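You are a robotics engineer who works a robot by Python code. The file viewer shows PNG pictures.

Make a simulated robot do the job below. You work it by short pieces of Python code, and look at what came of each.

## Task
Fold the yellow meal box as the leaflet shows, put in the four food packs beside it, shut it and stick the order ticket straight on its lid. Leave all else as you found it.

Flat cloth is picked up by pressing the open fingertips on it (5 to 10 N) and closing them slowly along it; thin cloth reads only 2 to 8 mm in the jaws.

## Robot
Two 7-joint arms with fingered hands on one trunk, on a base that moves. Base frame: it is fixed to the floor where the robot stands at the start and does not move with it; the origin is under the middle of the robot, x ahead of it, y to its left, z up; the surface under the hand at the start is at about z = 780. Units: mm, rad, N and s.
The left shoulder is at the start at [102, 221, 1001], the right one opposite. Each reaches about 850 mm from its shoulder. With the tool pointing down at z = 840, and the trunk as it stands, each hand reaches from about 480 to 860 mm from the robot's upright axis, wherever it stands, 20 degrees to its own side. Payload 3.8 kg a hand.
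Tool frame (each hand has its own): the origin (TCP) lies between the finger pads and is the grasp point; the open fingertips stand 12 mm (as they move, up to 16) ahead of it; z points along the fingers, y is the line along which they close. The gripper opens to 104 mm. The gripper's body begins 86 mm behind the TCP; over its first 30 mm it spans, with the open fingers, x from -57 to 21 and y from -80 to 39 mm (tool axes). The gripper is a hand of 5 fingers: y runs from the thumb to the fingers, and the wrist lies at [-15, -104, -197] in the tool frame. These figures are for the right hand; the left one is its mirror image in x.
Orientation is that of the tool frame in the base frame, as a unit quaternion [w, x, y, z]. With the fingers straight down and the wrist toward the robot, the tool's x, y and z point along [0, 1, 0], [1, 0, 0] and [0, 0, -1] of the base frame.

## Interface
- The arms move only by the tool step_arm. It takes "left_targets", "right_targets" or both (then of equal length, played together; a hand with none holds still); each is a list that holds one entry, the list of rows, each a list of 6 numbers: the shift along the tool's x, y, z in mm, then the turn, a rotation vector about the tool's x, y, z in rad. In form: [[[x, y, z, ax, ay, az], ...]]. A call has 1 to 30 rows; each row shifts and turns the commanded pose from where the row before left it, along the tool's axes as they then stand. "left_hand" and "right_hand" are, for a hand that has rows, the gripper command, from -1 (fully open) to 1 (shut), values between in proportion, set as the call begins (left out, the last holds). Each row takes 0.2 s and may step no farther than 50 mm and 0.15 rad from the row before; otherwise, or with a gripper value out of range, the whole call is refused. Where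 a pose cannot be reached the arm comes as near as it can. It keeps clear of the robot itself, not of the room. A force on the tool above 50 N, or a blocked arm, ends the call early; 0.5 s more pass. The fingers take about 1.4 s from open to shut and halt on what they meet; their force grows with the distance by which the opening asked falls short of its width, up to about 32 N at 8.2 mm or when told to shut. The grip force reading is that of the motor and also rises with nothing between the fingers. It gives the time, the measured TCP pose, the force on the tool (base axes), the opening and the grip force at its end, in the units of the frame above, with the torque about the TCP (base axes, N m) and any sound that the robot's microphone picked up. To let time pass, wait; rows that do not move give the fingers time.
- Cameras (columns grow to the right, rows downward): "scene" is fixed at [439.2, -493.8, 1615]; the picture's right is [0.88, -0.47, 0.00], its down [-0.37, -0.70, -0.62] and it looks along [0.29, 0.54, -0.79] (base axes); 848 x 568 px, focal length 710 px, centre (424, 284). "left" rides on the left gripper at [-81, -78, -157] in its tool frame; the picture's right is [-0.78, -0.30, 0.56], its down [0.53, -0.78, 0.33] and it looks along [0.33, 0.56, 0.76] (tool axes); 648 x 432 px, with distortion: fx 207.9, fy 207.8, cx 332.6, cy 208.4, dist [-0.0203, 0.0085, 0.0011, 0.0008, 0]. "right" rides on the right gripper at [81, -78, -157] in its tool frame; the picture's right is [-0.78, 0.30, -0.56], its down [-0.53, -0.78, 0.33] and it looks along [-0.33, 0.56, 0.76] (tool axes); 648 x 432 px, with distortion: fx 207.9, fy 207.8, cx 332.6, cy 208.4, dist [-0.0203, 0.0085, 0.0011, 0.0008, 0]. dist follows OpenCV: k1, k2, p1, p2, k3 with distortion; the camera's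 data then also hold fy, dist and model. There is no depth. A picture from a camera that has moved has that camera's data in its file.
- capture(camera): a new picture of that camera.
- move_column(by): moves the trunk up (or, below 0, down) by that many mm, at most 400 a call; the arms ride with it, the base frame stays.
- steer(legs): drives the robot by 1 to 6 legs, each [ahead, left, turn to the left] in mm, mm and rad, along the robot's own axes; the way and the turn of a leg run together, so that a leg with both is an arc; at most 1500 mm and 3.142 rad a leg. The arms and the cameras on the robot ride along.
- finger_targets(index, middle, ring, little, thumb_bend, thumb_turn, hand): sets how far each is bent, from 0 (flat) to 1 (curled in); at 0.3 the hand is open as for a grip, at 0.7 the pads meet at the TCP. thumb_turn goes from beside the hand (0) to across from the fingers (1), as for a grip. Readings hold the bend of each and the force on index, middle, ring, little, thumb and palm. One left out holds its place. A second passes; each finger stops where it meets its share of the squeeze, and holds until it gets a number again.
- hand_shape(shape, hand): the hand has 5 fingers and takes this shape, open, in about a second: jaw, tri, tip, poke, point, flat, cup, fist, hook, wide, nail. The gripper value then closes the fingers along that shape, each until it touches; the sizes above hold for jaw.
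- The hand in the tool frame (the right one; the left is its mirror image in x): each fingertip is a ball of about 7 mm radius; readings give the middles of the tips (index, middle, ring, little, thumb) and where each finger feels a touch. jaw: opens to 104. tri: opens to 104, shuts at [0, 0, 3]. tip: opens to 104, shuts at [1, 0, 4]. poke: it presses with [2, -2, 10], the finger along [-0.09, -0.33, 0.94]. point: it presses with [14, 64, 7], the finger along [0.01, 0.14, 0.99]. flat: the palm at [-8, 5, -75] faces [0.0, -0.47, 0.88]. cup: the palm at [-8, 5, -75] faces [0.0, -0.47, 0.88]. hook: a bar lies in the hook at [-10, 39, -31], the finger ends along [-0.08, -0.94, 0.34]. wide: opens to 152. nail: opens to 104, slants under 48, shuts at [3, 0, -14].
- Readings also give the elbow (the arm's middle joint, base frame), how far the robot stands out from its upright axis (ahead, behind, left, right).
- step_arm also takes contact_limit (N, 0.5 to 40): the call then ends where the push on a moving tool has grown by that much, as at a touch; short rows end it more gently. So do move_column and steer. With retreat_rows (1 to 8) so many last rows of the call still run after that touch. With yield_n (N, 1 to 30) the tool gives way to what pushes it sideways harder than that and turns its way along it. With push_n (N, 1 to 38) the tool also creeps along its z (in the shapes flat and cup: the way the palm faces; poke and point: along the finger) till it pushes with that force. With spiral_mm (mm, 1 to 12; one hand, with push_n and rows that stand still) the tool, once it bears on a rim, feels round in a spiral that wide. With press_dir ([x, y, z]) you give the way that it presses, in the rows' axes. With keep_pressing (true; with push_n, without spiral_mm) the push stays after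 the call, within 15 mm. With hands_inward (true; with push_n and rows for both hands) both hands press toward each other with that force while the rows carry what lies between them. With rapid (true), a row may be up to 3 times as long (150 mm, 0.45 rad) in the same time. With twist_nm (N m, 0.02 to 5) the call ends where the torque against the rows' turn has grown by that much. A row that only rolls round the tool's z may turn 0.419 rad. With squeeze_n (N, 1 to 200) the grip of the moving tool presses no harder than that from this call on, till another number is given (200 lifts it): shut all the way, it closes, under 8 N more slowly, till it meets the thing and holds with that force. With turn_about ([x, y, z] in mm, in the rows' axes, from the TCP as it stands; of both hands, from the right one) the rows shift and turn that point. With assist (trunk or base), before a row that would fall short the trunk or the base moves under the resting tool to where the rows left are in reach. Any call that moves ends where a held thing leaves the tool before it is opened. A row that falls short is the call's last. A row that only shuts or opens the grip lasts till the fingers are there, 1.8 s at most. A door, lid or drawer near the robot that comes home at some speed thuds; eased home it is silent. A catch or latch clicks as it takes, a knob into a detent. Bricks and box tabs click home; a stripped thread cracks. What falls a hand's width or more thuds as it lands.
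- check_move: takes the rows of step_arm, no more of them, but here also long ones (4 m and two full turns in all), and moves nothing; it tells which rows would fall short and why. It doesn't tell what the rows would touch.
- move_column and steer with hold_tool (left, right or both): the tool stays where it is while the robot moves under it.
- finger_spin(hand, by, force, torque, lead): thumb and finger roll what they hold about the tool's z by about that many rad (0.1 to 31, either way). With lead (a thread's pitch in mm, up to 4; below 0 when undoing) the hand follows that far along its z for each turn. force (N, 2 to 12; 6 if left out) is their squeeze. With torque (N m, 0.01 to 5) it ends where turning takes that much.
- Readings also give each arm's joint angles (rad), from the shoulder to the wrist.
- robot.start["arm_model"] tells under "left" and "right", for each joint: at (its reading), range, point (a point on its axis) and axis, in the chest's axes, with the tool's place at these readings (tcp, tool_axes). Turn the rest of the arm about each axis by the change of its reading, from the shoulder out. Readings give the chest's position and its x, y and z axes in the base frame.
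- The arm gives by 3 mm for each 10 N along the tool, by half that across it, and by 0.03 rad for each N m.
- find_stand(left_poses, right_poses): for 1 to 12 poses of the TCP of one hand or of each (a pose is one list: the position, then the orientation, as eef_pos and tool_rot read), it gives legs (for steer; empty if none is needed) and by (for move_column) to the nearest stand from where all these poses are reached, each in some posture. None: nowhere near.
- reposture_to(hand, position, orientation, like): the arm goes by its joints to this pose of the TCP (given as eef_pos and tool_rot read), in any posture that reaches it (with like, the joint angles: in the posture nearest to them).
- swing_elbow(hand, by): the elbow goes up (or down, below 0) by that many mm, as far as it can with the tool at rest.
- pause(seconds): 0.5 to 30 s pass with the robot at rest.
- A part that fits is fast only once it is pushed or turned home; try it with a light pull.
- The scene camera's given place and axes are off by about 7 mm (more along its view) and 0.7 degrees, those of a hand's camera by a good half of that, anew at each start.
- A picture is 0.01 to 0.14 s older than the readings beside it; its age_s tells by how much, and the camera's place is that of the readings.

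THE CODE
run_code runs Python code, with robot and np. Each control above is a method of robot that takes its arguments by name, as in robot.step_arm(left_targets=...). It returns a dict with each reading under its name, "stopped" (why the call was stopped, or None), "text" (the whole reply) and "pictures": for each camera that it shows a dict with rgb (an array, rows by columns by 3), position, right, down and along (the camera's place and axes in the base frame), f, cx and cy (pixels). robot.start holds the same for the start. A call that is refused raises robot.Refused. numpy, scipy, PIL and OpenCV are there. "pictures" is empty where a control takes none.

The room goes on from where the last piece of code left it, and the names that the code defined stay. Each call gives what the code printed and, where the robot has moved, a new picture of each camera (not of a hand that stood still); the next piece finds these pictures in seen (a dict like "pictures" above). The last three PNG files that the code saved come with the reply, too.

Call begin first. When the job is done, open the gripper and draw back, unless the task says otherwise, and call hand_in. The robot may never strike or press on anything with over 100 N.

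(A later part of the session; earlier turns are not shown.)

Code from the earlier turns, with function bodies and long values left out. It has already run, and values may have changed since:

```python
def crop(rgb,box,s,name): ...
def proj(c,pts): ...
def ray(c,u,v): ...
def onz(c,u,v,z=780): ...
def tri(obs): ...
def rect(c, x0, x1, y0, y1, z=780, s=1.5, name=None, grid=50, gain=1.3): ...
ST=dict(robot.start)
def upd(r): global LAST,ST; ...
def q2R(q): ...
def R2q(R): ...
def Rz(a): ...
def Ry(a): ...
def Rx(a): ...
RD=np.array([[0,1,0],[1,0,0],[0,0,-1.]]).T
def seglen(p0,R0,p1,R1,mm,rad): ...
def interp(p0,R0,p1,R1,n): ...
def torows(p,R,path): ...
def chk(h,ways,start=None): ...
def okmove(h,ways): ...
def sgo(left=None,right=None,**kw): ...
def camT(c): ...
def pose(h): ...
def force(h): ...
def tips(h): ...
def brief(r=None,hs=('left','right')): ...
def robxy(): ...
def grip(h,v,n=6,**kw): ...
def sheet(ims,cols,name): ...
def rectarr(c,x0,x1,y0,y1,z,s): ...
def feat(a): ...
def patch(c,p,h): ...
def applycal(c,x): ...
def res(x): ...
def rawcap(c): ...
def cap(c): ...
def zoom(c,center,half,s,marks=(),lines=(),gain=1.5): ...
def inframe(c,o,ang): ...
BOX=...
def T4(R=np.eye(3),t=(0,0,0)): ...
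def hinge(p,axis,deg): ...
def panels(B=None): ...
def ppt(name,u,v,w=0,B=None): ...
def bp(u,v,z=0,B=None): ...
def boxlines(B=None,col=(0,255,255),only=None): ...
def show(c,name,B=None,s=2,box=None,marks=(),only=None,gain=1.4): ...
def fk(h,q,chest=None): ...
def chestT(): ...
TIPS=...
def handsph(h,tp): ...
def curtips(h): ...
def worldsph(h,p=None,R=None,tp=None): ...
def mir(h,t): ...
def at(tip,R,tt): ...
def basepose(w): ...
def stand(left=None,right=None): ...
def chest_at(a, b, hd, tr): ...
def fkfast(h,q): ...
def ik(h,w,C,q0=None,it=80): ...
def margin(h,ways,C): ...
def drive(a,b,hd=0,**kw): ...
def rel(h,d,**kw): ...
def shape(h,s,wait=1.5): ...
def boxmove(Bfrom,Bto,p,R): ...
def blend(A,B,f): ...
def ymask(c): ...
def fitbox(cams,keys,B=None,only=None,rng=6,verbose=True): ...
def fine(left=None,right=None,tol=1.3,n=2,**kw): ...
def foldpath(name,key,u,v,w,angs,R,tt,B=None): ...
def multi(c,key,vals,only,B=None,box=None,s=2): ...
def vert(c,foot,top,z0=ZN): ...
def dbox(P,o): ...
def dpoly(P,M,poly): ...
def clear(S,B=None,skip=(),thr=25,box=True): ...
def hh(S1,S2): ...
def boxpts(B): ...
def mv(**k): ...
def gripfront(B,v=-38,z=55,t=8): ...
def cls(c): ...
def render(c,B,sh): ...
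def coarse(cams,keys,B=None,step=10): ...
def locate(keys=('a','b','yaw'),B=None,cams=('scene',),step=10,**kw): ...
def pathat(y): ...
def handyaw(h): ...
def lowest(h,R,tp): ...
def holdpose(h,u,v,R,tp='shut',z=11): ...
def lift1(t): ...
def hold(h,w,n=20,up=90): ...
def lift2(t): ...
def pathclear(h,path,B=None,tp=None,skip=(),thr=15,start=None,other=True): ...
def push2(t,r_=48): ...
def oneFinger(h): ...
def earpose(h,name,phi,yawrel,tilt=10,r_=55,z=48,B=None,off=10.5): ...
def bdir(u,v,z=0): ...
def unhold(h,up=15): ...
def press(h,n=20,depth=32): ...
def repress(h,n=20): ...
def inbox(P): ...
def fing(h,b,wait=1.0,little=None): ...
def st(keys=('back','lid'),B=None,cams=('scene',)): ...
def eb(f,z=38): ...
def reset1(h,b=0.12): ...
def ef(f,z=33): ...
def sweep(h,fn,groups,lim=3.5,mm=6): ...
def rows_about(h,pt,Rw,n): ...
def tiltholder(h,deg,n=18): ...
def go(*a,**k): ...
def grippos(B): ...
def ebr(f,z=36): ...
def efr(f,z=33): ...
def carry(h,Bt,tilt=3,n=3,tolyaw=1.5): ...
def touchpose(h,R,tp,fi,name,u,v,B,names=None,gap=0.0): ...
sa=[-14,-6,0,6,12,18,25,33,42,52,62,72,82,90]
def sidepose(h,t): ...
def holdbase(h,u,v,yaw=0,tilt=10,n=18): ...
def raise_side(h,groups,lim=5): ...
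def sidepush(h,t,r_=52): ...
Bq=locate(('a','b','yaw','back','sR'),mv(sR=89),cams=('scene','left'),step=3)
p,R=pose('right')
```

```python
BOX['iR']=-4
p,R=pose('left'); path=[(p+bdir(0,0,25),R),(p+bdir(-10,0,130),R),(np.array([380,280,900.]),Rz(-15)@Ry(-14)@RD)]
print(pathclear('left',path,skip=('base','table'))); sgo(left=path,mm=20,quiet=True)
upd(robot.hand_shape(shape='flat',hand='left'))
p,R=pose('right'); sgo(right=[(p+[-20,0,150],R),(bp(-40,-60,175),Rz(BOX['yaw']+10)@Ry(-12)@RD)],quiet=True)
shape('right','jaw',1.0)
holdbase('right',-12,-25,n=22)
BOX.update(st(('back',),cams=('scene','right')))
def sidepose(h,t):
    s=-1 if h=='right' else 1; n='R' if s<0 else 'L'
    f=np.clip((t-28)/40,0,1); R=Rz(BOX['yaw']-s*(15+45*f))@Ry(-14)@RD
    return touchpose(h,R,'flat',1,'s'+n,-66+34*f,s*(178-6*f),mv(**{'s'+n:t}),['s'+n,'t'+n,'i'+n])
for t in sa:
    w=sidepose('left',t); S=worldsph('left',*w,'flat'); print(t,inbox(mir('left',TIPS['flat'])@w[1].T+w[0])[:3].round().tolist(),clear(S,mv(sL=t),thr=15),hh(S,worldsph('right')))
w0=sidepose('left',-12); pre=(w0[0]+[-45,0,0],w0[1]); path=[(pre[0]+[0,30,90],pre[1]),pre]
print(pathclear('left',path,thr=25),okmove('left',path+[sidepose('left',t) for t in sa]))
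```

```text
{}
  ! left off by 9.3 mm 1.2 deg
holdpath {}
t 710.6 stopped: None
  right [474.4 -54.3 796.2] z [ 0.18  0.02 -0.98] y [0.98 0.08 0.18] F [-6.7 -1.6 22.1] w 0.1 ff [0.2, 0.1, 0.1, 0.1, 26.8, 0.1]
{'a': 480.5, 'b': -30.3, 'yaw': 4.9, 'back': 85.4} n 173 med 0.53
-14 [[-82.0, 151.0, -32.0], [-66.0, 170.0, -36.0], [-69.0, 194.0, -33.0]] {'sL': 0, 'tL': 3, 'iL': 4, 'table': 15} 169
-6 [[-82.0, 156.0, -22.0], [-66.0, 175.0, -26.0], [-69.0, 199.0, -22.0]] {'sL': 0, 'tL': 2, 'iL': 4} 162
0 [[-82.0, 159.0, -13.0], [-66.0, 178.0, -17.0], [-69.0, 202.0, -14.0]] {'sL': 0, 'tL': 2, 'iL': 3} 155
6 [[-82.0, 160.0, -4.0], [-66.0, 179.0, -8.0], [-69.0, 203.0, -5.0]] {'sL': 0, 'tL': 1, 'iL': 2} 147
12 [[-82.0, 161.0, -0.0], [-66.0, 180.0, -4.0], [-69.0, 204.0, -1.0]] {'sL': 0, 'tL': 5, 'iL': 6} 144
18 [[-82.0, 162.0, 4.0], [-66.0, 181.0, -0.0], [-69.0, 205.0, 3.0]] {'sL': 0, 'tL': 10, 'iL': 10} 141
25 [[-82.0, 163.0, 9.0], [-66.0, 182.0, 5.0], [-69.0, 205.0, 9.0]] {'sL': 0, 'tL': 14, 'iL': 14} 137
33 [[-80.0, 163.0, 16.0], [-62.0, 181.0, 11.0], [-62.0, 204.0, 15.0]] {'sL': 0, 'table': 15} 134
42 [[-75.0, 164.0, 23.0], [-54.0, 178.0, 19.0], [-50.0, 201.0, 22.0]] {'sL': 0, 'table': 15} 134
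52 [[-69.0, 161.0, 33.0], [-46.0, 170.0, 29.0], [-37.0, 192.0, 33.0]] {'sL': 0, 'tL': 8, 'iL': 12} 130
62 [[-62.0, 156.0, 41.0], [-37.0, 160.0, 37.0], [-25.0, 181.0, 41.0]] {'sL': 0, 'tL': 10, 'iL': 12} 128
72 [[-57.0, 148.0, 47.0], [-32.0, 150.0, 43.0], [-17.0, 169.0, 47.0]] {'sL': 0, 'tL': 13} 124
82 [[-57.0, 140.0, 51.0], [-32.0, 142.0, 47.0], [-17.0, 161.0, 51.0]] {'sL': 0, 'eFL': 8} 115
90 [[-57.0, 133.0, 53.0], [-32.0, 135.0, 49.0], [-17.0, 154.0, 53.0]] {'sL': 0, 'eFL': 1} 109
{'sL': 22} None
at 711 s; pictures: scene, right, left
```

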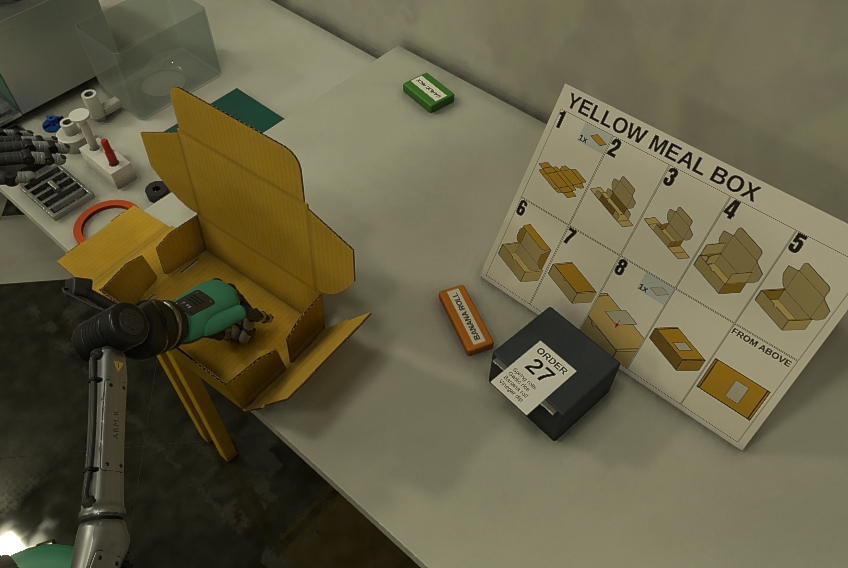

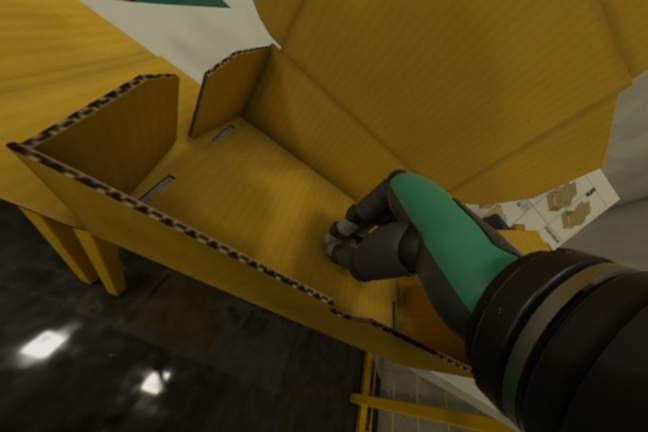

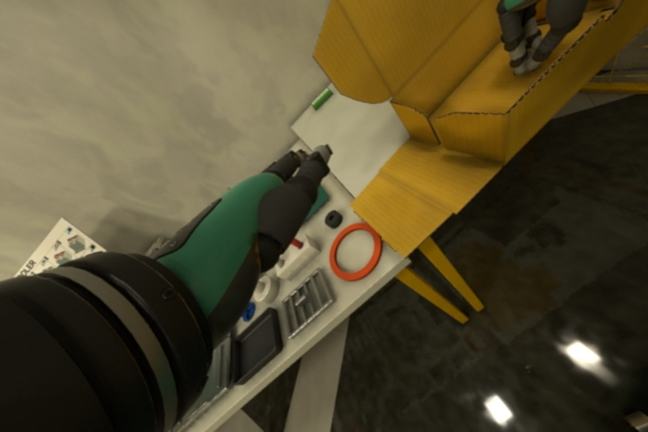

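```python
def meanforce(h):
    upd(robot.pause(seconds=0.6)); return force(h)
def relax(h,n=22,it=4):
    for i in range(it):
        F=meanforce(h)
        if np.hypot(F[0],F[1])<1.5: break
        p,R=pose(h); d=np.array([F[0],F[1],0])*0.42
        upd(robot.step_arm(**{h+'_targets':[[[float(x) for x in R.T@d/2]+[0,0,0]]*2+[[0]*6]*3]},push_n=n,press_dir=[float(x) for x in R.T@np.array([0,0,-1.])],keep_pressing=True))
    print('hold',h,np.round(meanforce(h),1))
relax('right')
BOX.update(st(('back',),cams=('scene','right')))
w0=sidepose('left',-12); pre=(w0[0]+[-45,0,0],w0[1]); path=[(pre[0]+[0,30,90],pre[1]),pre]
sgo(left=path,quiet=True); fine(left=pre)
r=go(left=w0,mm=5,contact_limit=4,quiet=True); print(inbox(tips('left')).round().tolist())
ok=(not r['stopped']) and raise_side('left',[(-6,0,6,12),(18,25),(33,42),(52,62),(70,78)])
print(np.round(force('right'),1))
Bq=locate(('a','b','yaw','back','sL'),mv(sL=78),cams=('scene','right'),step=4)
sheet([show(cap('scene'),None,Bq,box=(20,60,430,450),s=1.7),show(cap('right'),None,Bq,s=1.1)],2,'a.png')
```

```text
hold right [-1.   0.5 22.8]
{'a': 480.5, 'b': -30.6, 'yaw': 4.9, 'back': 85.4} n 180 med 0.54
  ! left off by 3.3 mm 0.5 deg
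[[-82.0, 150.0, -29.0], [-64.0, 170.0, -31.0], [-68.0, 193.0, -29.0], [-86.0, 221.0, -23.0], [-131.0, 134.0, -17.0]]
12 [-0.8 -0.  -1.9] [0.0, 1.8, 0.0, 0.0, 0.0, 0.1]
25 [-1.8 -1.1 -3.5] [0.0, 2.8, 0.0, 0.1, 0.1, 0.0]
  ! left off by 3.7 mm 0.3 deg
42 [-2.2  0.7 -2.1] [3.3, 0.6, 0.1, 0.0, 0.0, 0.0]
62 [-0.3  1.6  0.1] [1.7, 0.0, 0.0, 0.1, 0.0, 0.0]
78 [-0.5  2.6 -0.2] [1.8, 0.0, 0.0, 0.0, 0.0, 0.0]
[ 0.6  0.1 21.4]
{'a': 482.9, 'b': -30.8, 'yaw': 4.1, 'back': 85.5, 'sL': 78.3} n 155 med 0.33
at 730 s; pictures: scene, left, a.png
```

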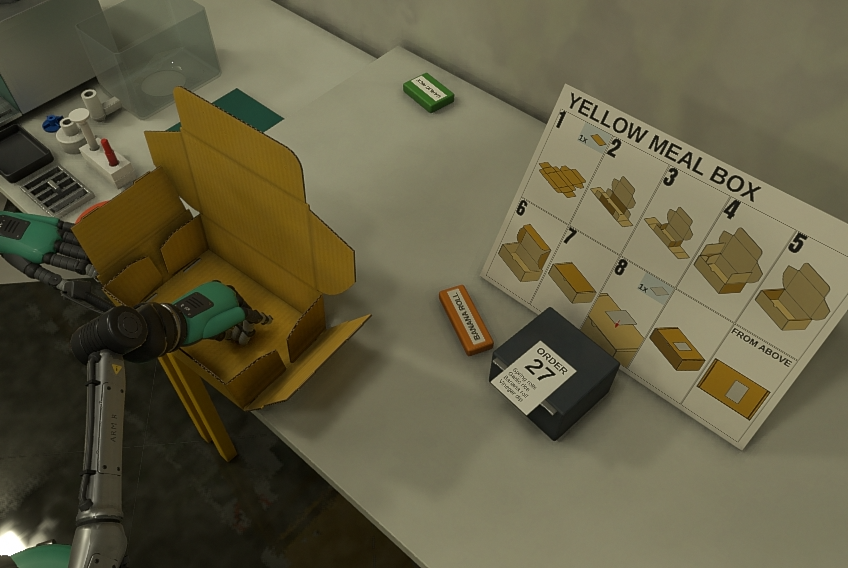

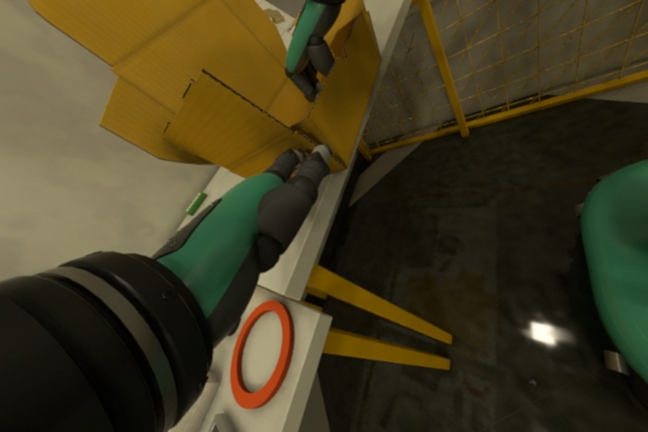

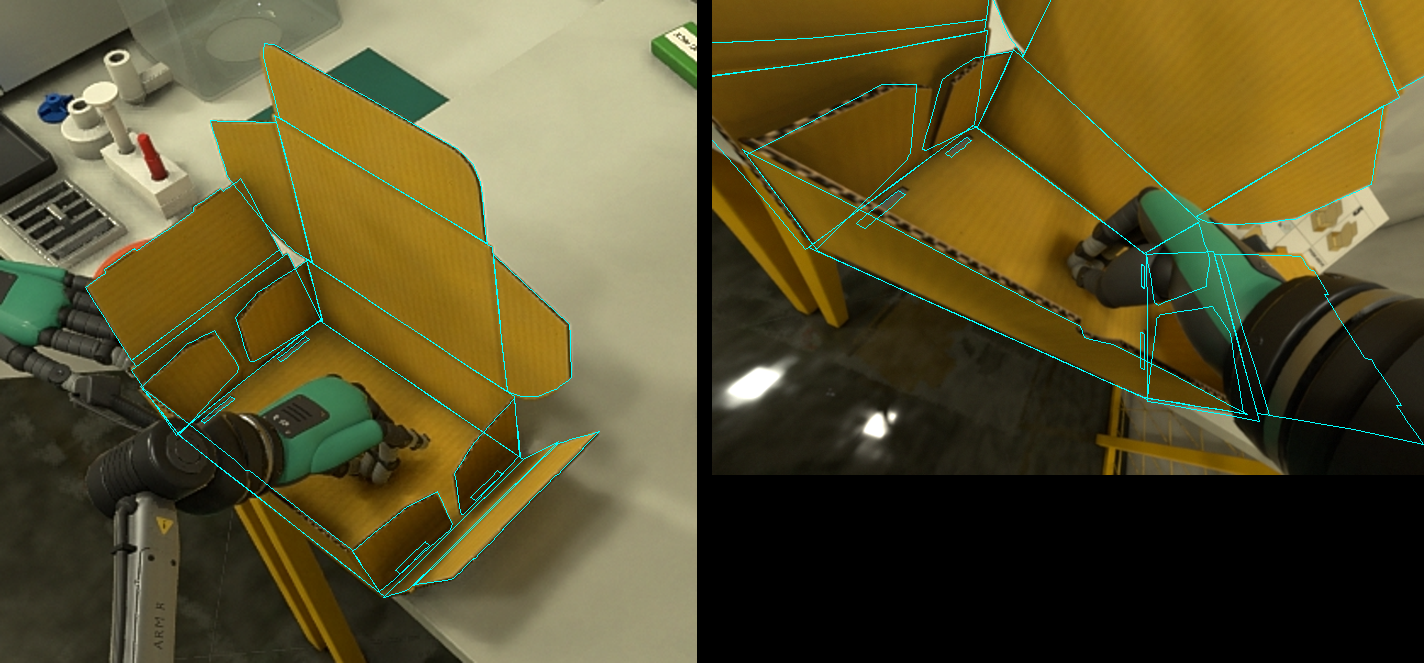

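```python
BOX.update(Bq)
for A in((83,87),(91,)):
    r=go(left=[sidepose('left',t) for t in A],mm=4,quiet=True); print(A[-1],np.round(force('left'),1),r['left_finger forces'])
go(left=[sidepose('left',t) for t in(82,72,62,52,42)],mm=6,rad=0.06,quiet=True); print(ST['left_finger forces'])
p,R=pose('left'); go(left=(p+bdir(-50,40,10),R),quiet=True)
BOX.update(locate(('a','b','yaw','back','sL','iL'),mv(sL=55),cams=('scene','right'),step=4))
Rf=Rz(BOX['yaw']-35)@Ry(-12)@RD
fp=lambda t:touchpose('left',Rf,'flat',1,'front',-79-55,95,mv(front=t))
Rb_=Rz(BOX['yaw']-95)@Ry(-12)@RD
bk=lambda t:touchpose('left',Rb_,'flat',0,'dL',262,150,mv(back=t),['dL','lid'])
for fn,k,ts in((fp,'front',(70,92)),(bk,'back',(76,91))):
  for t in ts:
    S=worldsph('left',*fn(t),'flat'); print(k,t,np.round(fn(t)[0]),clear(S,mv(**{k:t}),thr=25),hh(S,worldsph('right')))
print(pathclear('left',[(fp(70)[0]+bdir(-30,20,0),Rf),fp(70)]),okmove('left',[fp(70),fp(92),bk(76),bk(91)]))
```

```text
87 [-0.6  2.7 -1.5] [2.2, 0.0, 0.0, 0.1, 0.0, 0.0]
91 [-0.1  4.9  2. ] [4.9, 0.0, 0.0, 0.1, 0.1, 0.1]
[0.0, 0.0, 0.0, 0.1, 0.1, 0.0]
{'a': 482.6, 'b': -30.4, 'yaw': 4.1, 'back': 85.5, 'sL': 59.1, 'iL': 0.1} n 183 med 0.48
front 70 [273.  98. 787.] {'front': 0, 'eFL': 2} 70
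front 92 [293. 100. 797.] {'front': 0, 'eFL': 2, 'sL': 10, 'tL': 15, 'iL': 18} 58
back 76 [608. 218. 914.] {'dL': 0} 206
back 91 [561. 214. 920.] {'dL': 0} 184
{'front': 14} row 3, 4 (row 3: the arm is stretched; short by 56.0 mm and 0.175 rad; the last pose is in reach with the trunk moved by -100.0 mm; with assist the robot looks for a place from which the rows are in reach)
at 736 s; pictures: scene, left
```

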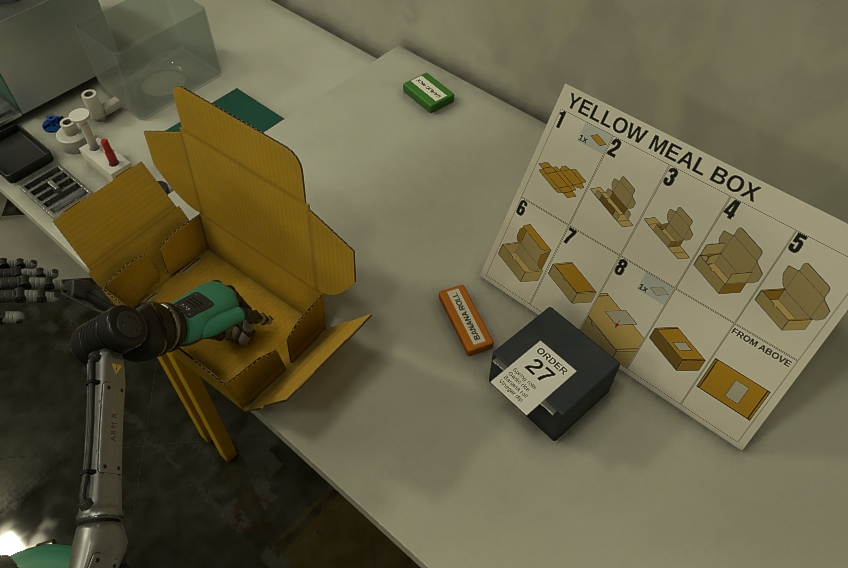

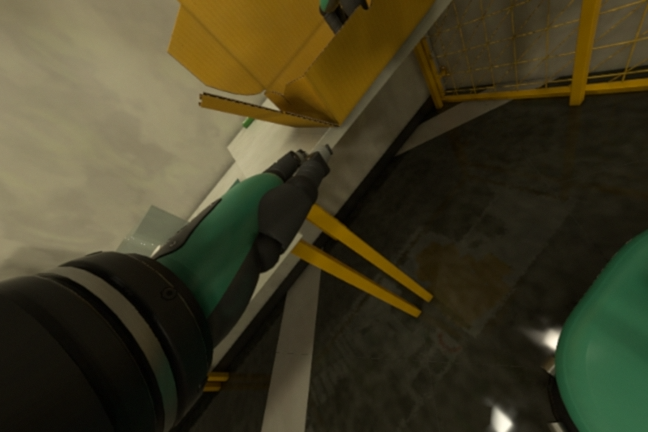

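```python
fp=lambda t:touchpose('left',Rf,'flat',1,'front',-79-55,75,mv(front=t))
sgo(left=[(fp(70)[0]+bdir(-30,20,0),Rf),fp(70)],mm=15,quiet=True); fine(left=fp(70))
for A in((78,86,90),(93,),(95,)):
    r=go(left=[fp(t) for t in A],mm=3,quiet=True); print(A[-1],r['left_finger forces'])
    if max(r['left_finger forces'])>2: break
go(left=[fp(80),fp(65),(fp(65)[0]+bdir(0,110,30),Rf)],mm=10,quiet=True)
multi(cap('right'),'front',[86,90,94],['front'],s=1.6).save('a.png')
def jawtips(wd):  # centre half-distance
    y=wd/2+7.3; return [[6,y,3.5],[-11,y,4],[-27.5,y+.5,0],[-42.6,y+1,-13 if wd<80 else -17],[0,-y,3]]
def rollpose(h,sw,psi,tilt,wd,d=48,gap=0.0):
    s=-1 if h=='right' else 1; n='R' if s<0 else 'L'
    B=mv(**{'s'+n:sw,'t'+n:psi/2,'i'+n:psi/2}); R=Rz(BOX['yaw']-s*90)@Ry(-tilt)@RD
    TIPS['j']=jawtips(wd)
    tip=ppt('i'+n,-4,s*(209+d),-10.0-gap,B); w=at(tip,R,mir(h,TIPS['j'][1]))
    return w,B
RP=[(50,0,55,60,62),(65,5,52,60,60),(80,10,48,60,56),(89,20,45,60,52),(89,45,42,60,48),(89,70,38,60,46),(89,90,28,58,46),(89,110,16,54,46),(89,130,6,46,46),(89,150,2,34,46),(89,165,0,22,46),(89,180,0,10,46)]
for q in RP:
    w,B=rollpose('left',*q); S=worldsph('left',*w,'j'); T=inbox(mir('left',TIPS['j'])@w[1].T+w[0])
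    print(q,'mid',T[1].round(),'th',T[4].round(),clear(S,B,thr=12),hh(S,worldsph('right')),clear(worldsph('right'),B,skip=('base','table','front'),thr=15))
```

```text
90 [0.0, 0.1, 1.2, 0.0, 0.0, 0.0]
93 [0.0, 0.0, 3.8, 0.0, 0.1, 0.1]
(50, 0, 55, 60, 62) mid [ -4. 226. 107.] th [-15. 270.  47.] {'iL': -1} 175 {}
(65, 5, 52, 60, 60) mid [ -4. 190. 131.] th [-15. 236.  73.] {'iL': 1} 140 {}
(80, 10, 48, 60, 56) mid [ -4. 148. 141.] th [-15. 199.  86.] {'iL': 1} 110 {}
(89, 20, 45, 60, 52) mid [ -4. 117. 138.] th [-15. 170.  86.] {'iL': 1} 92 {}
(89, 45, 42, 60, 48) mid [ -4.  97. 127.] th [-15. 153.  78.] {'iL': 1} 84 {}
(89, 70, 38, 60, 46) mid [ -4.  82. 111.] th [-15. 141.  65.] {'iL': 1, 'eFL': 5, 'sL': 7} 79 {}
(89, 90, 28, 58, 46) mid [-4. 75. 95.] th [-15. 139.  62.] {'iL': 1, 'eFL': 2, 'sL': 5} 71 {}
(89, 110, 16, 54, 46) mid [-4. 73. 78.] th [-15. 139.  60.] {'iL': 1, 'eFL': 2, 'sL': 5} 62 {}
(89, 130, 6, 46, 46) mid [-4. 77. 61.] th [-15. 137.  56.] {'eFL': 1, 'iL': 1, 'sL': 3} 55 {}
(89, 150, 2, 34, 46) mid [-4. 86. 47.] th [-15. 135.  46.] {'eFL': -2, 'sL': 1, 'iL': 1} 59 {}
(89, 165, 0, 22, 46) mid [-4. 96. 39.] th [-15. 133.  40.] {'eFL': -4, 'sL': -1, 'iL': 1} 67 {}
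(89, 180, 0, 10, 46) mid [ -4. 108.  33.] th [-15. 132.  34.] {'eFL': -4, 'sL': -2, 'iL': 1, 'eBL': 10} 78 {}
at 747 s; pictures: scene, left, a.png
```

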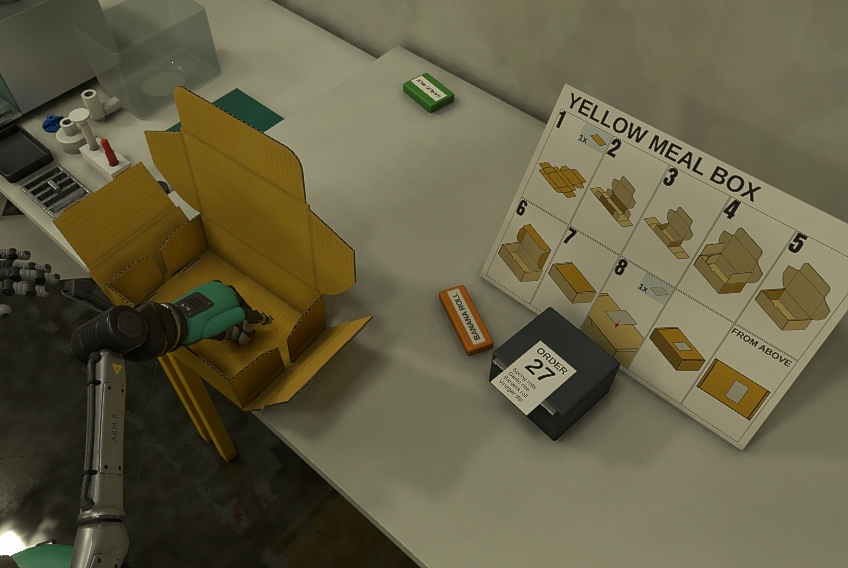

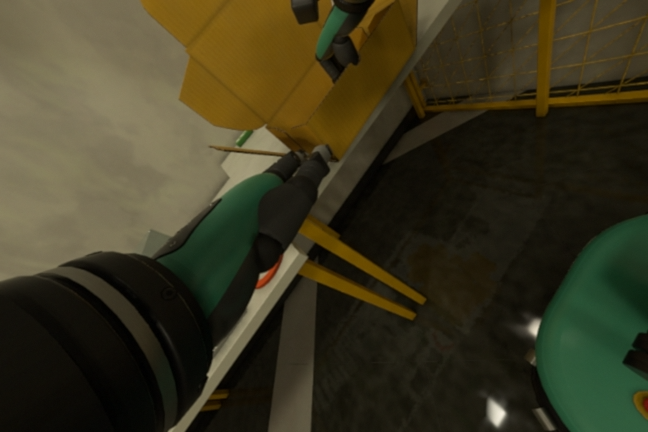

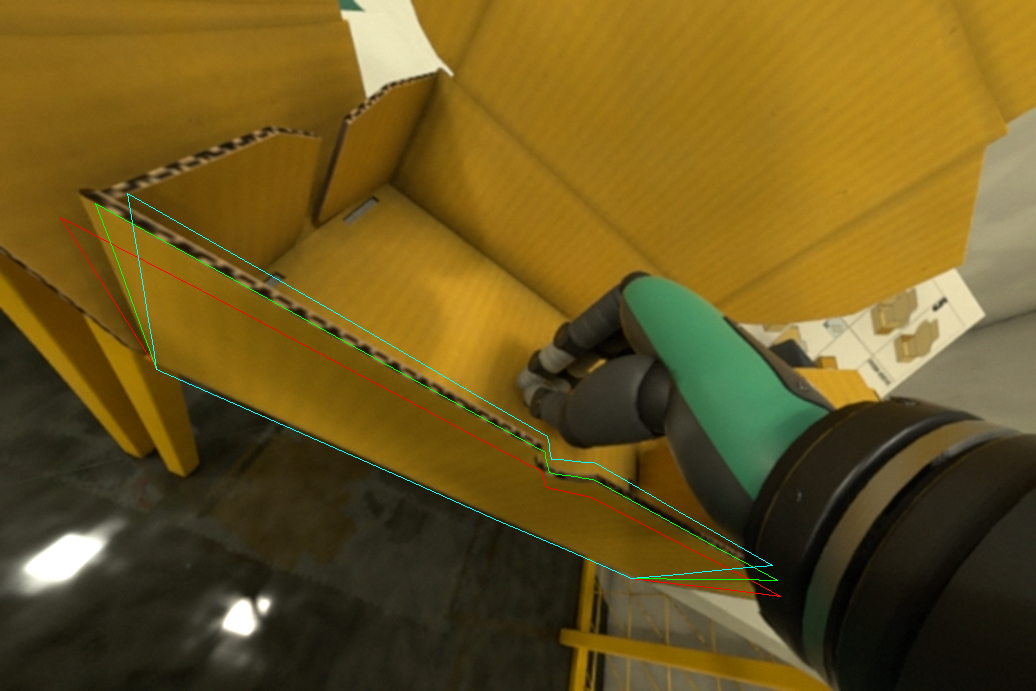

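```python
print(BOX)
print(robxy())
for h in ('left','right'):
    print(h, pose(h), force(h))
```

```text
{'a': 482.56635356984407, 'b': -30.433344751989498, 'yaw': 4.07471519580559, 'z': 781.0, 'front': 84.5, 'back': 85.48888723377891, 'lid': 0.2248634031963911, 'tuck': 0, 'dL': 12.753385347180398, 'dR': 0, 'eFL': 84, 'eFR': 84, 'eBL': 85, 'eBR': 85, 'sL': 59.139876937022606, 'sR': 55.54902787693282, 'tL': 0, 'tR': 0, 'iL': 0.1338294854734063, 'iR': -4}
(np.float64(-79.05444087791054), np.float64(-30.976206634785807), np.float64(0.7567341993535415))
left (array([262.79622038, 187.75706792, 815.5       ]), array([[ 0.51060007,  0.84094056,  0.179183  ],
       [ 0.85981761, -0.49911922, -0.10767394],
       [-0.00111371,  0.20904302, -0.97790581]])) [-0.17593944  0.38606387  0.2       ]
right (array([472.99361029, -54.71055317, 794.2       ]), array([[-0.08108851,  0.97935824,  0.18515425],
       [ 0.9966783 ,  0.07826734,  0.02250771],
       [ 0.00755158,  0.18636434, -0.98245168]])) [-0.07171298  1.52146549 21.8       ]
at 747 s; pictures: none, as the robot has not moved
```

```python
BOX['front']=90
c=cap('scene'); show(c,'a.png',BOX,s=2,box=(150,100,650,480))
cl=cap('left'); show(cl,'b.png',False,s=2)
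cr=cap('right'); show(cr,'c.png',False,s=2)
```

```text
at 747 s; pictures: a.png, b.png, c.png
```

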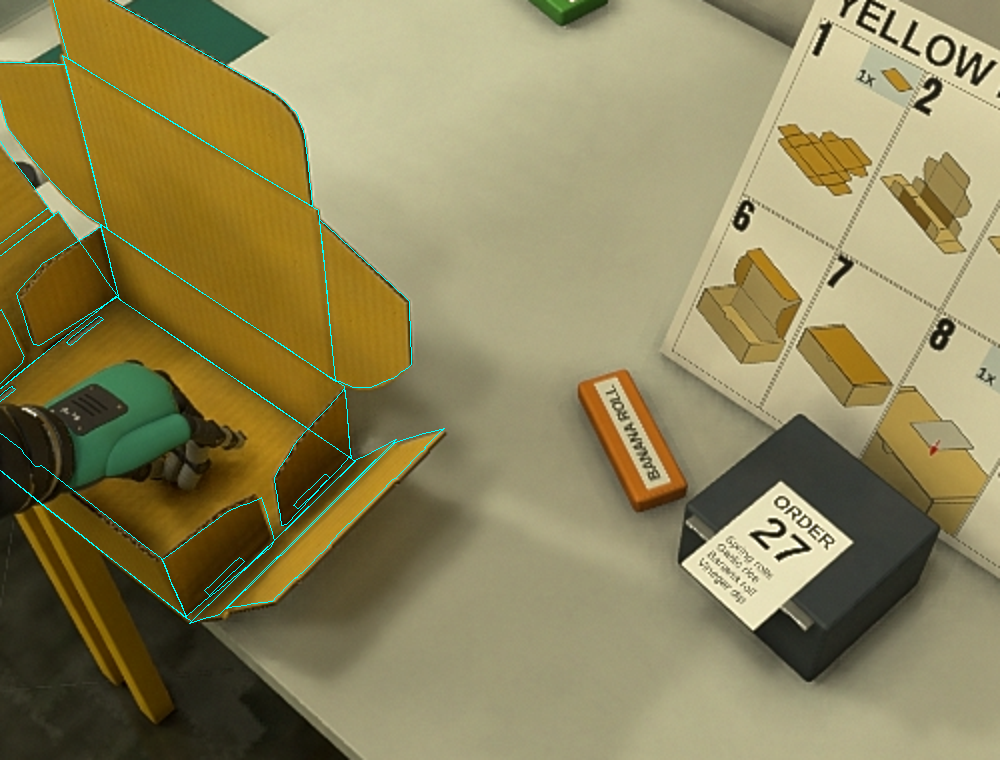

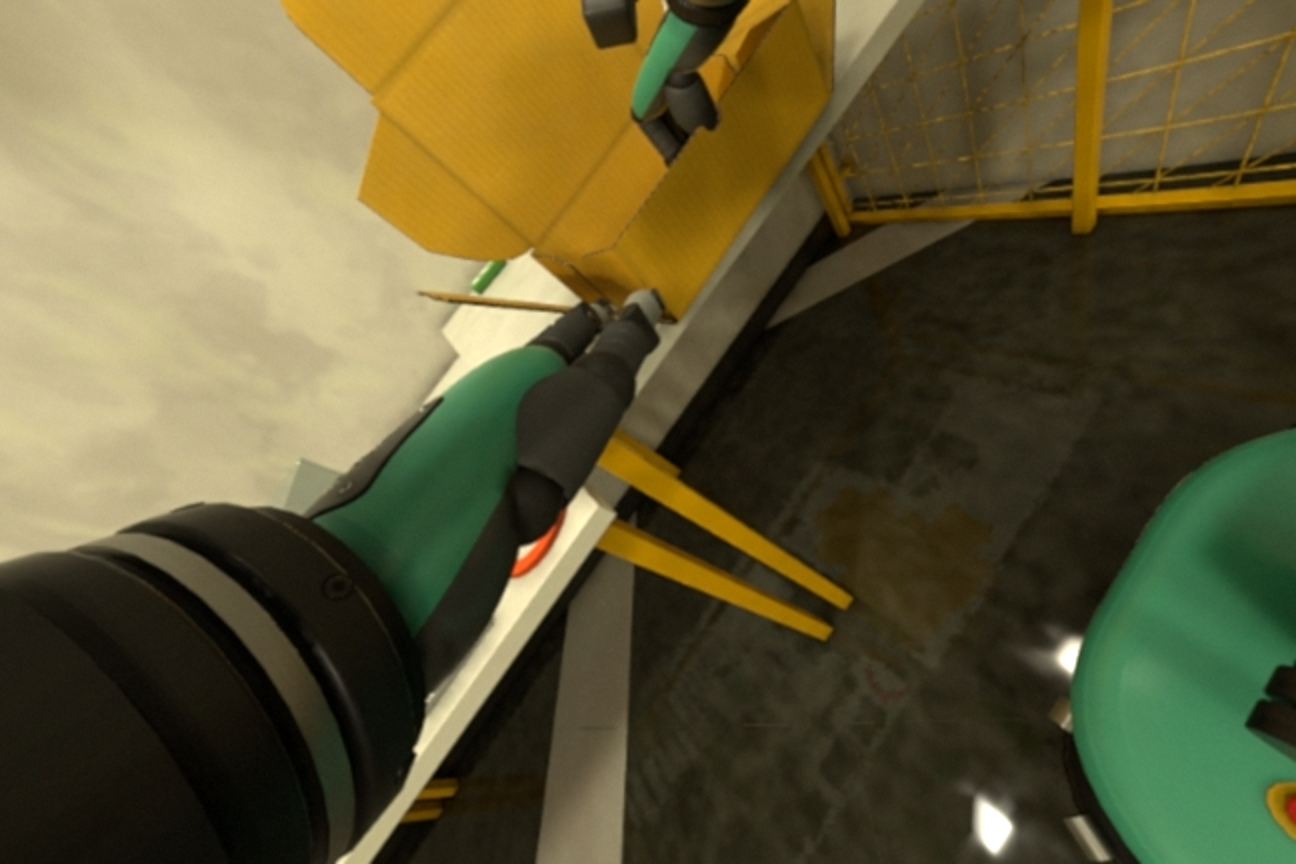

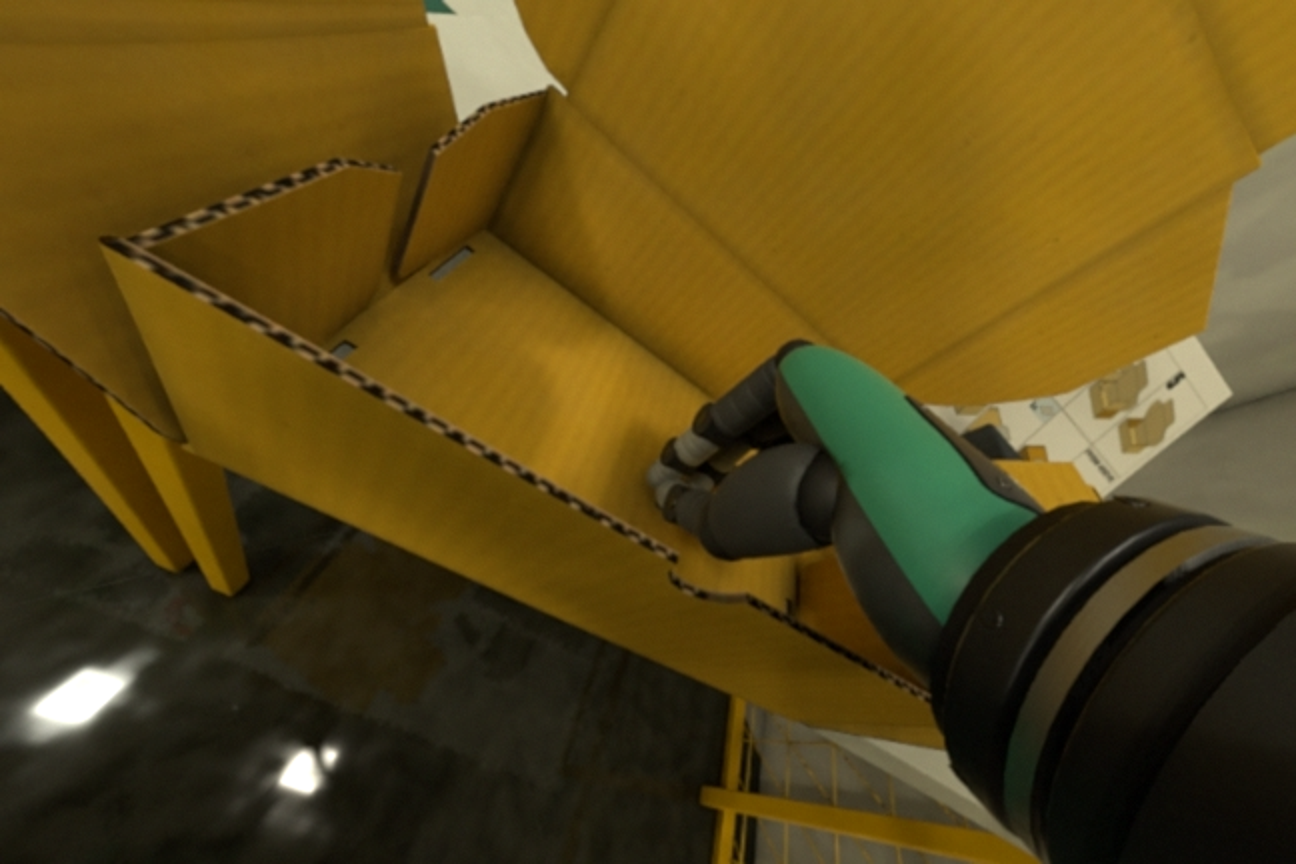

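```python
for h,hold in (('left','right'),('right','left')):
    W=[rollpose(h,*r)[0] for r in RP]
    print(h)
    if h=='left':
        for r,w in zip(RP,W):
            ww,B=rollpose(h,*r); S=worldsph(h,*ww,'j'); print(r,np.round(inbox(w[0])),clear(S,B,thr=20),hh(S,worldsph('right')))
    for a in (-79,-20,30,80):
        print(a,[ (b,tr,round(margin(h,W,chest_at(a,b,0,tr)),2)) for b in (-31,-110,40) for tr in (100,175,250)])
print('holder',[(a,tr,round(margin('right',[pose('right')],chest_at(a,-31,0,tr)),2)) for a in (-79,-20,30,80) for tr in (100,175,250)])
```

```text
left
(50, 0, 55, 60, 62) [-15. 251.  79.] {'iL': -1} 175
(65, 5, 52, 60, 60) [-15. 216. 104.] {'iL': 1} 140
(80, 10, 48, 60, 56) [-15. 176. 116.] {'iL': 1} 110
(89, 20, 45, 60, 52) [-15. 146. 115.] {'iL': 1} 92
(89, 45, 42, 60, 48) [-15. 127. 105.] {'iL': 1, 'sL': 18, 'tL': 18, 'eFL': 19} 84
(89, 70, 38, 60, 46) [-15. 114.  91.] {'iL': 1, 'eFL': 5, 'sL': 7, 'tL': 13, 'eBL': 20} 79
(89, 90, 28, 58, 46) [-15. 109.  81.] {'iL': 1, 'eFL': 3, 'sL': 5, 'tL': 15, 'eBL': 19} 71
(89, 110, 16, 54, 46) [-15. 107.  72.] {'iL': 1, 'eFL': 3, 'sL': 5, 'tL': 15, 'eBL': 19} 62
(89, 130, 6, 46, 46) [-15. 108.  62.] {'iL': 1, 'eFL': 1, 'sL': 3, 'tL': 14, 'eBL': 18} 55
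(89, 150, 2, 34, 46) [-15. 111.  50.] {'eFL': -1, 'sL': 1, 'iL': 1, 'tL': 16, 'eBL': 16} 59
(89, 165, 0, 22, 46) [-15. 114.  43.] {'eFL': -4, 'sL': -1, 'iL': 1, 'eBL': 15, 'tL': 18} 67
(89, 180, 0, 10, 46) [-15. 120.  37.] {'eFL': -4, 'sL': -2, 'iL': 1, 'eBL': 10, 'tL': 20} 78
-79 [(-31, 100, np.float64(0.37)), (-31, 175, np.float64(0.32)), (-31, 250, np.float64(-0.12)), (-110, 100, np.float64(0.2)), (-110, 175, np.float64(0.12)), (-110, 250, np.float64(-0.25)), (40, 100, np.float64(0.51)), (40, 175, np.float64(0.46)), (40, 250, np.float64(0.23))]
-20 [(-31, 100, np.float64(0.38)), (-31, 175, np.float64(0.36)), (-31, 250, np.float64(0.29)), (-110, 100, np.float64(0.22)), (-110, 175, np.float64(0.19)), (-110, 250, np.float64(-0.0)), (40, 100, np.float64(0.49)), (40, 175, np.float64(0.5)), (40, 250, np.float64(0.43))]
30 [(-31, 100, np.float64(0.31)), (-31, 175, np.float64(0.36)), (-31, 250, np.float64(0.33)), (-110, 100, np.float64(0.21)), (-110, 175, np.float64(0.21)), (-110, 250, np.float64(0.15)), (40, 100, np.float64(0.29)), (40, 175, np.float64(0.45)), (40, 250, np.float64(0.47))]
80 [(-31, 100, np.float64(0.12)), (-31, 175, np.float64(0.25)), (-31, 250, np.float64(0.34)), (-110, 100, np.float64(0.16)), (-110, 175, np.float64(0.2)), (-110, 250, np.float64(0.18)), (40, 100, np.float64(0.11)), (40, 175, np.float64(0.26)), (40, 250, np.float64(0.48))]
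right
-79 [(-31, 100, np.float64(0.21)), (-31, 175, np.float64(-0.04)), (-31, 250, np.float64(-0.18)), (-110, 100, np.float64(0.37)), (-110, 175, np.float64(0.28)), (-110, 250, np.float64(-5.67)), (40, 100, np.float64(0.02)), (40, 175, np.float64(-0.13)), (40, 250, np.float64(-0.32))]
-20 [(-31, 100, np.float64(0.26)), (-31, 175, np.float64(0.21)), (-31, 250, np.float64(-0.32)), (-110, 100, np.float64(0.42)), (-110, 175, np.float64(0.37)), (-110, 250, np.float64(0.19)), (40, 100, np.float64(0.11)), (40, 175, np.float64(0.02)), (40, 250, np.float64(-5.52))]
30 [(-31, 100, np.float64(0.28)), (-31, 175, np.float64(0.25)), (-31, 250, np.float64(0.17)), (-110, 100, np.float64(0.44)), (-110, 175, np.float64(0.41)), (-110, 250, np.float64(0.34)), (40, 100, np.float64(0.14)), (40, 175, np.float64(0.1)), (40, 250, np.float64(-0.09))]
80 [(-31, 100, np.float64(0.24)), (-31, 175, np.float64(0.27)), (-31, 250, np.float64(0.23)), (-110, 100, np.float64(0.26)), (-110, 175, np.float64(0.4)), (-110, 250, np.float64(0.38)), (40, 100, np.float64(0.14)), (40, 175, np.float64(0.13)), (40, 250, np.float64(0.06))]
holder [(-79, 100, np.float64(0.35)), (-79, 175, np.float64(0.57)), (-79, 250, np.float64(0.74)), (-20, 100, np.float64(0.2)), (-20, 175, np.float64(0.37)), (-20, 250, np.float64(0.61)), (30, 100, np.float64(0.06)), (30, 175, np.float64(0.22)), (30, 250, np.float64(0.46)), (80, 100, np.float64(-0.15)), (80, 175, np.float64(0.09)), (80, 250, np.float64(0.33))]
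at 747 s; pictures: none, as the robot has not moved
```

```python
unhold('right',15)
shape('left','jaw',0.5)
r=upd(robot.move_column(by=-90,hold_tool='both')); print(r['stopped']); brief(r,('left','right'))
R=Rz(BOX['yaw'])@Ry(-10)@RD; hw=at(bp(-12,-32,11),R,[0,-7,3]); w1=(hw[0]+[0,0,16],R)
go(right=w1,mm=10); fine(right=w1); press('right',20); relax('right',22)
w0=rollpose('left',*RP[0],gap=18)[0]
path=[(w0[0]+bdir(-170,10,25),w0[1]),(w0[0]+bdir(-60,5,5),w0[1]),w0]
TIPS['j']=jawtips(60)
print(pathclear('left',path,tp='j',thr=30)); print(okmove('left',path))
```

```text
! right off by 17.1 mm 0.9 deg
None
t 751.7 stopped: None
  left [262.7 188.  815.6] z [ 0.18 -0.1  -0.98] y [ 0.84 -0.5   0.21] F [-0.4  0.1  0.9] w 95.0 ff [0.0, 0.0, 0.0, 0.0, 0.1, 0.0]
  right [473.5 -55.4 811.3] z [ 0.19  0.02 -0.98] y [0.98 0.08 0.19] F [-0.2  0.4  0. ] w 0.1 ff [0.1, 0.0, 0.1, 0.1, 0.0, 0.1]
  > left hand out of reach, approached as far as the arm can: row 1
t 752.3 stopped: None
  right [480.7 -61.5 809.7] z [ 0.17  0.02 -0.98] y [0.98 0.07 0.17] F [-0.2 -0.3 -0.3] w 0.1 ff [0.1, 0.0, 0.0, 0.0, 0.1, 0.0]
t 757.1 stopped: None
  right [478.3 -61.3 794.4] z [ 0.18  0.01 -0.98] y [0.98 0.08 0.18] F [-3.8 -2.2 18. ] w 0.1 ff [0.0, 5.2, 0.0, 0.0, 22.5, 0.1]
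hold right [ 0.3  0.3 22.8]
{'table': 29}
None
at 762 s; pictures: scene, right
```

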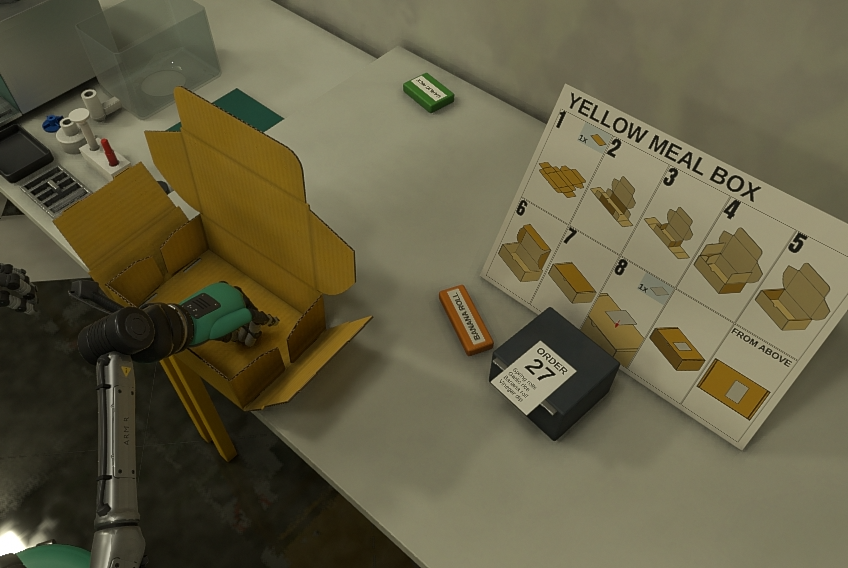

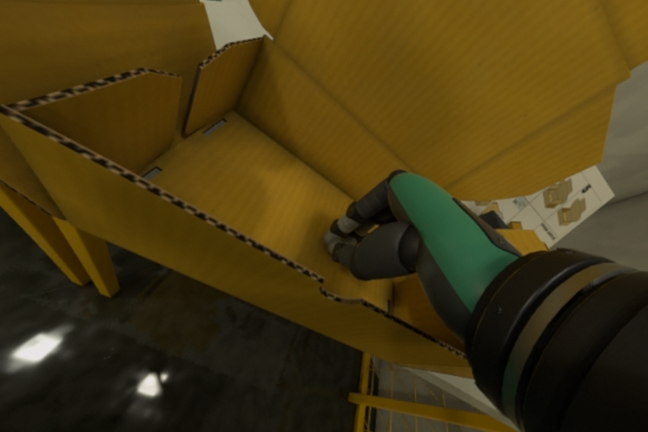

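```python
gv=lambda wd: float(np.clip(1-2*wd/104,-1,1))
print(pose('left')[0])
p,R=pose('left')
path=[(p+[30,20,50],R),(w0[0]+bdir(-150,10,25),w0[1]),(w0[0]+bdir(-60,5,5),w0[1]),w0]
print(pathclear('left',path,tp='j',thr=30))
sgo(left=path,lh=gv(60),mm=30,squeeze_n=25)
fine(left=w0); upd(robot.pause(seconds=1))
print(np.round(curtips('left'),1)); print(np.round(jawtips(60),1))
print(clear(worldsph('left'),thr=40)); brief(LAST,('left','right'))
```

```text
[262.18780133 187.55750274 815.8       ]
{'table': 29}
t 769.7 stopped: None
  left [449.2 232.9 845.2] z [ 0.06 -0.82 -0.57] y [ 0.04 -0.57  0.82] F [0.2 0.5 0. ] w 60.7 ff [0.0, 0.0, 0.0, 0.0, 0.0, 0.0]
[[  6.9  36.7   3.9]
 [-11.3  36.4   3.9]
 [-28.2  38.1   0.3]
 [-42.3  40.4 -11.4]
 [  0.5 -37.6   2.7]]
[[  6.   37.3   3.5]
 [-11.   37.3   4. ]
 [-27.5  37.8   0. ]
 [-42.6  38.3 -13. ]
 [  0.  -37.3   3. ]]
{'table': 30}
t 771.9 stopped: None
  left [450.3 233.  847.7] z [ 0.06 -0.81 -0.58] y [ 0.05 -0.58  0.82] F [0.4 1.1 0.5] w 60.7 ff [0.0, 0.0, 0.0, 0.0, 0.1, 0.0]
  right [477.7 -62.3 793.5] z [ 0.19  0.02 -0.98] y [0.98 0.07 0.19] F [ 0.6  0.2 21.1] w 0.1 ff [0.1, 11.0, 0.0, 0.0, 18.9, 0.0]
at 772 s; pictures: scene, left
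```

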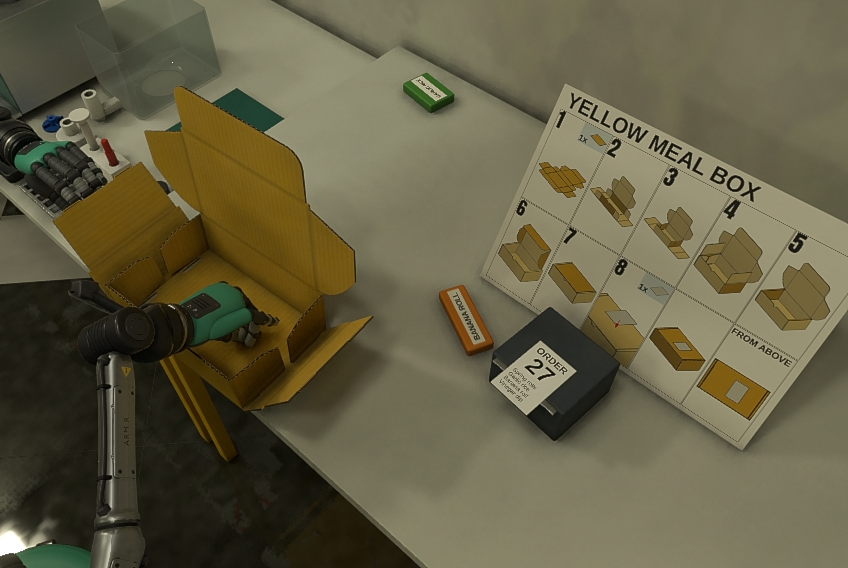

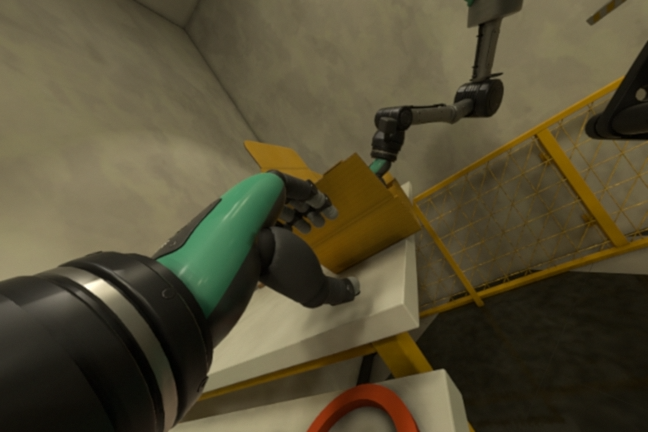

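```python
def rollstep(h,idx,mm=10,rad=0.07,lim=12,**kw):
    W=[rollpose(h,*RP[i])[0] for i in idx]
    r=sgo(**{h:W,h[0]+'h':gv(RP[idx[-1]][3])},mm=mm,rad=rad,contact_limit=lim,**kw)
    o='right' if h=='left' else 'left'; print('  holder',np.round(force(o),1), [l for l in r['text'].split('\n') if 'sound' in l.lower() or 'click' in l.lower()])
    return r
rollstep('left',[0,1,2,3])
rollstep('left',[4])
B=rollpose('left',*RP[4])[1]
c=cap('scene'); show(c,'a.png',B,s=3,box=(0,80,380,400))
show(cap('right'),'b.png',B,s=2)
```

```text
t 777.8 stopped: None
  left [456.1 114.5 894.5] z [ 0.05 -0.71 -0.71] y [ 0.04 -0.71  0.71] F [ 0.2  1.5 -0.4] w 60.5 ff [1.0, 0.0, 0.0, 0.1, 0.0, 0.1]
  holder [ 0.   0.  21.1] []
t 779.1 stopped: None
  left [458.5  95.6 886.3] z [ 0.05 -0.67 -0.74] y [ 0.06 -0.74  0.67] F [-0.5  0.9  1. ] w 60.9 ff [1.2, 0.9, 0.0, 0.0, 0.0, 0.0]
  holder [-0.5 -0.3 20.7] []
at 779 s; pictures: scene, left, a.png, b.png
```

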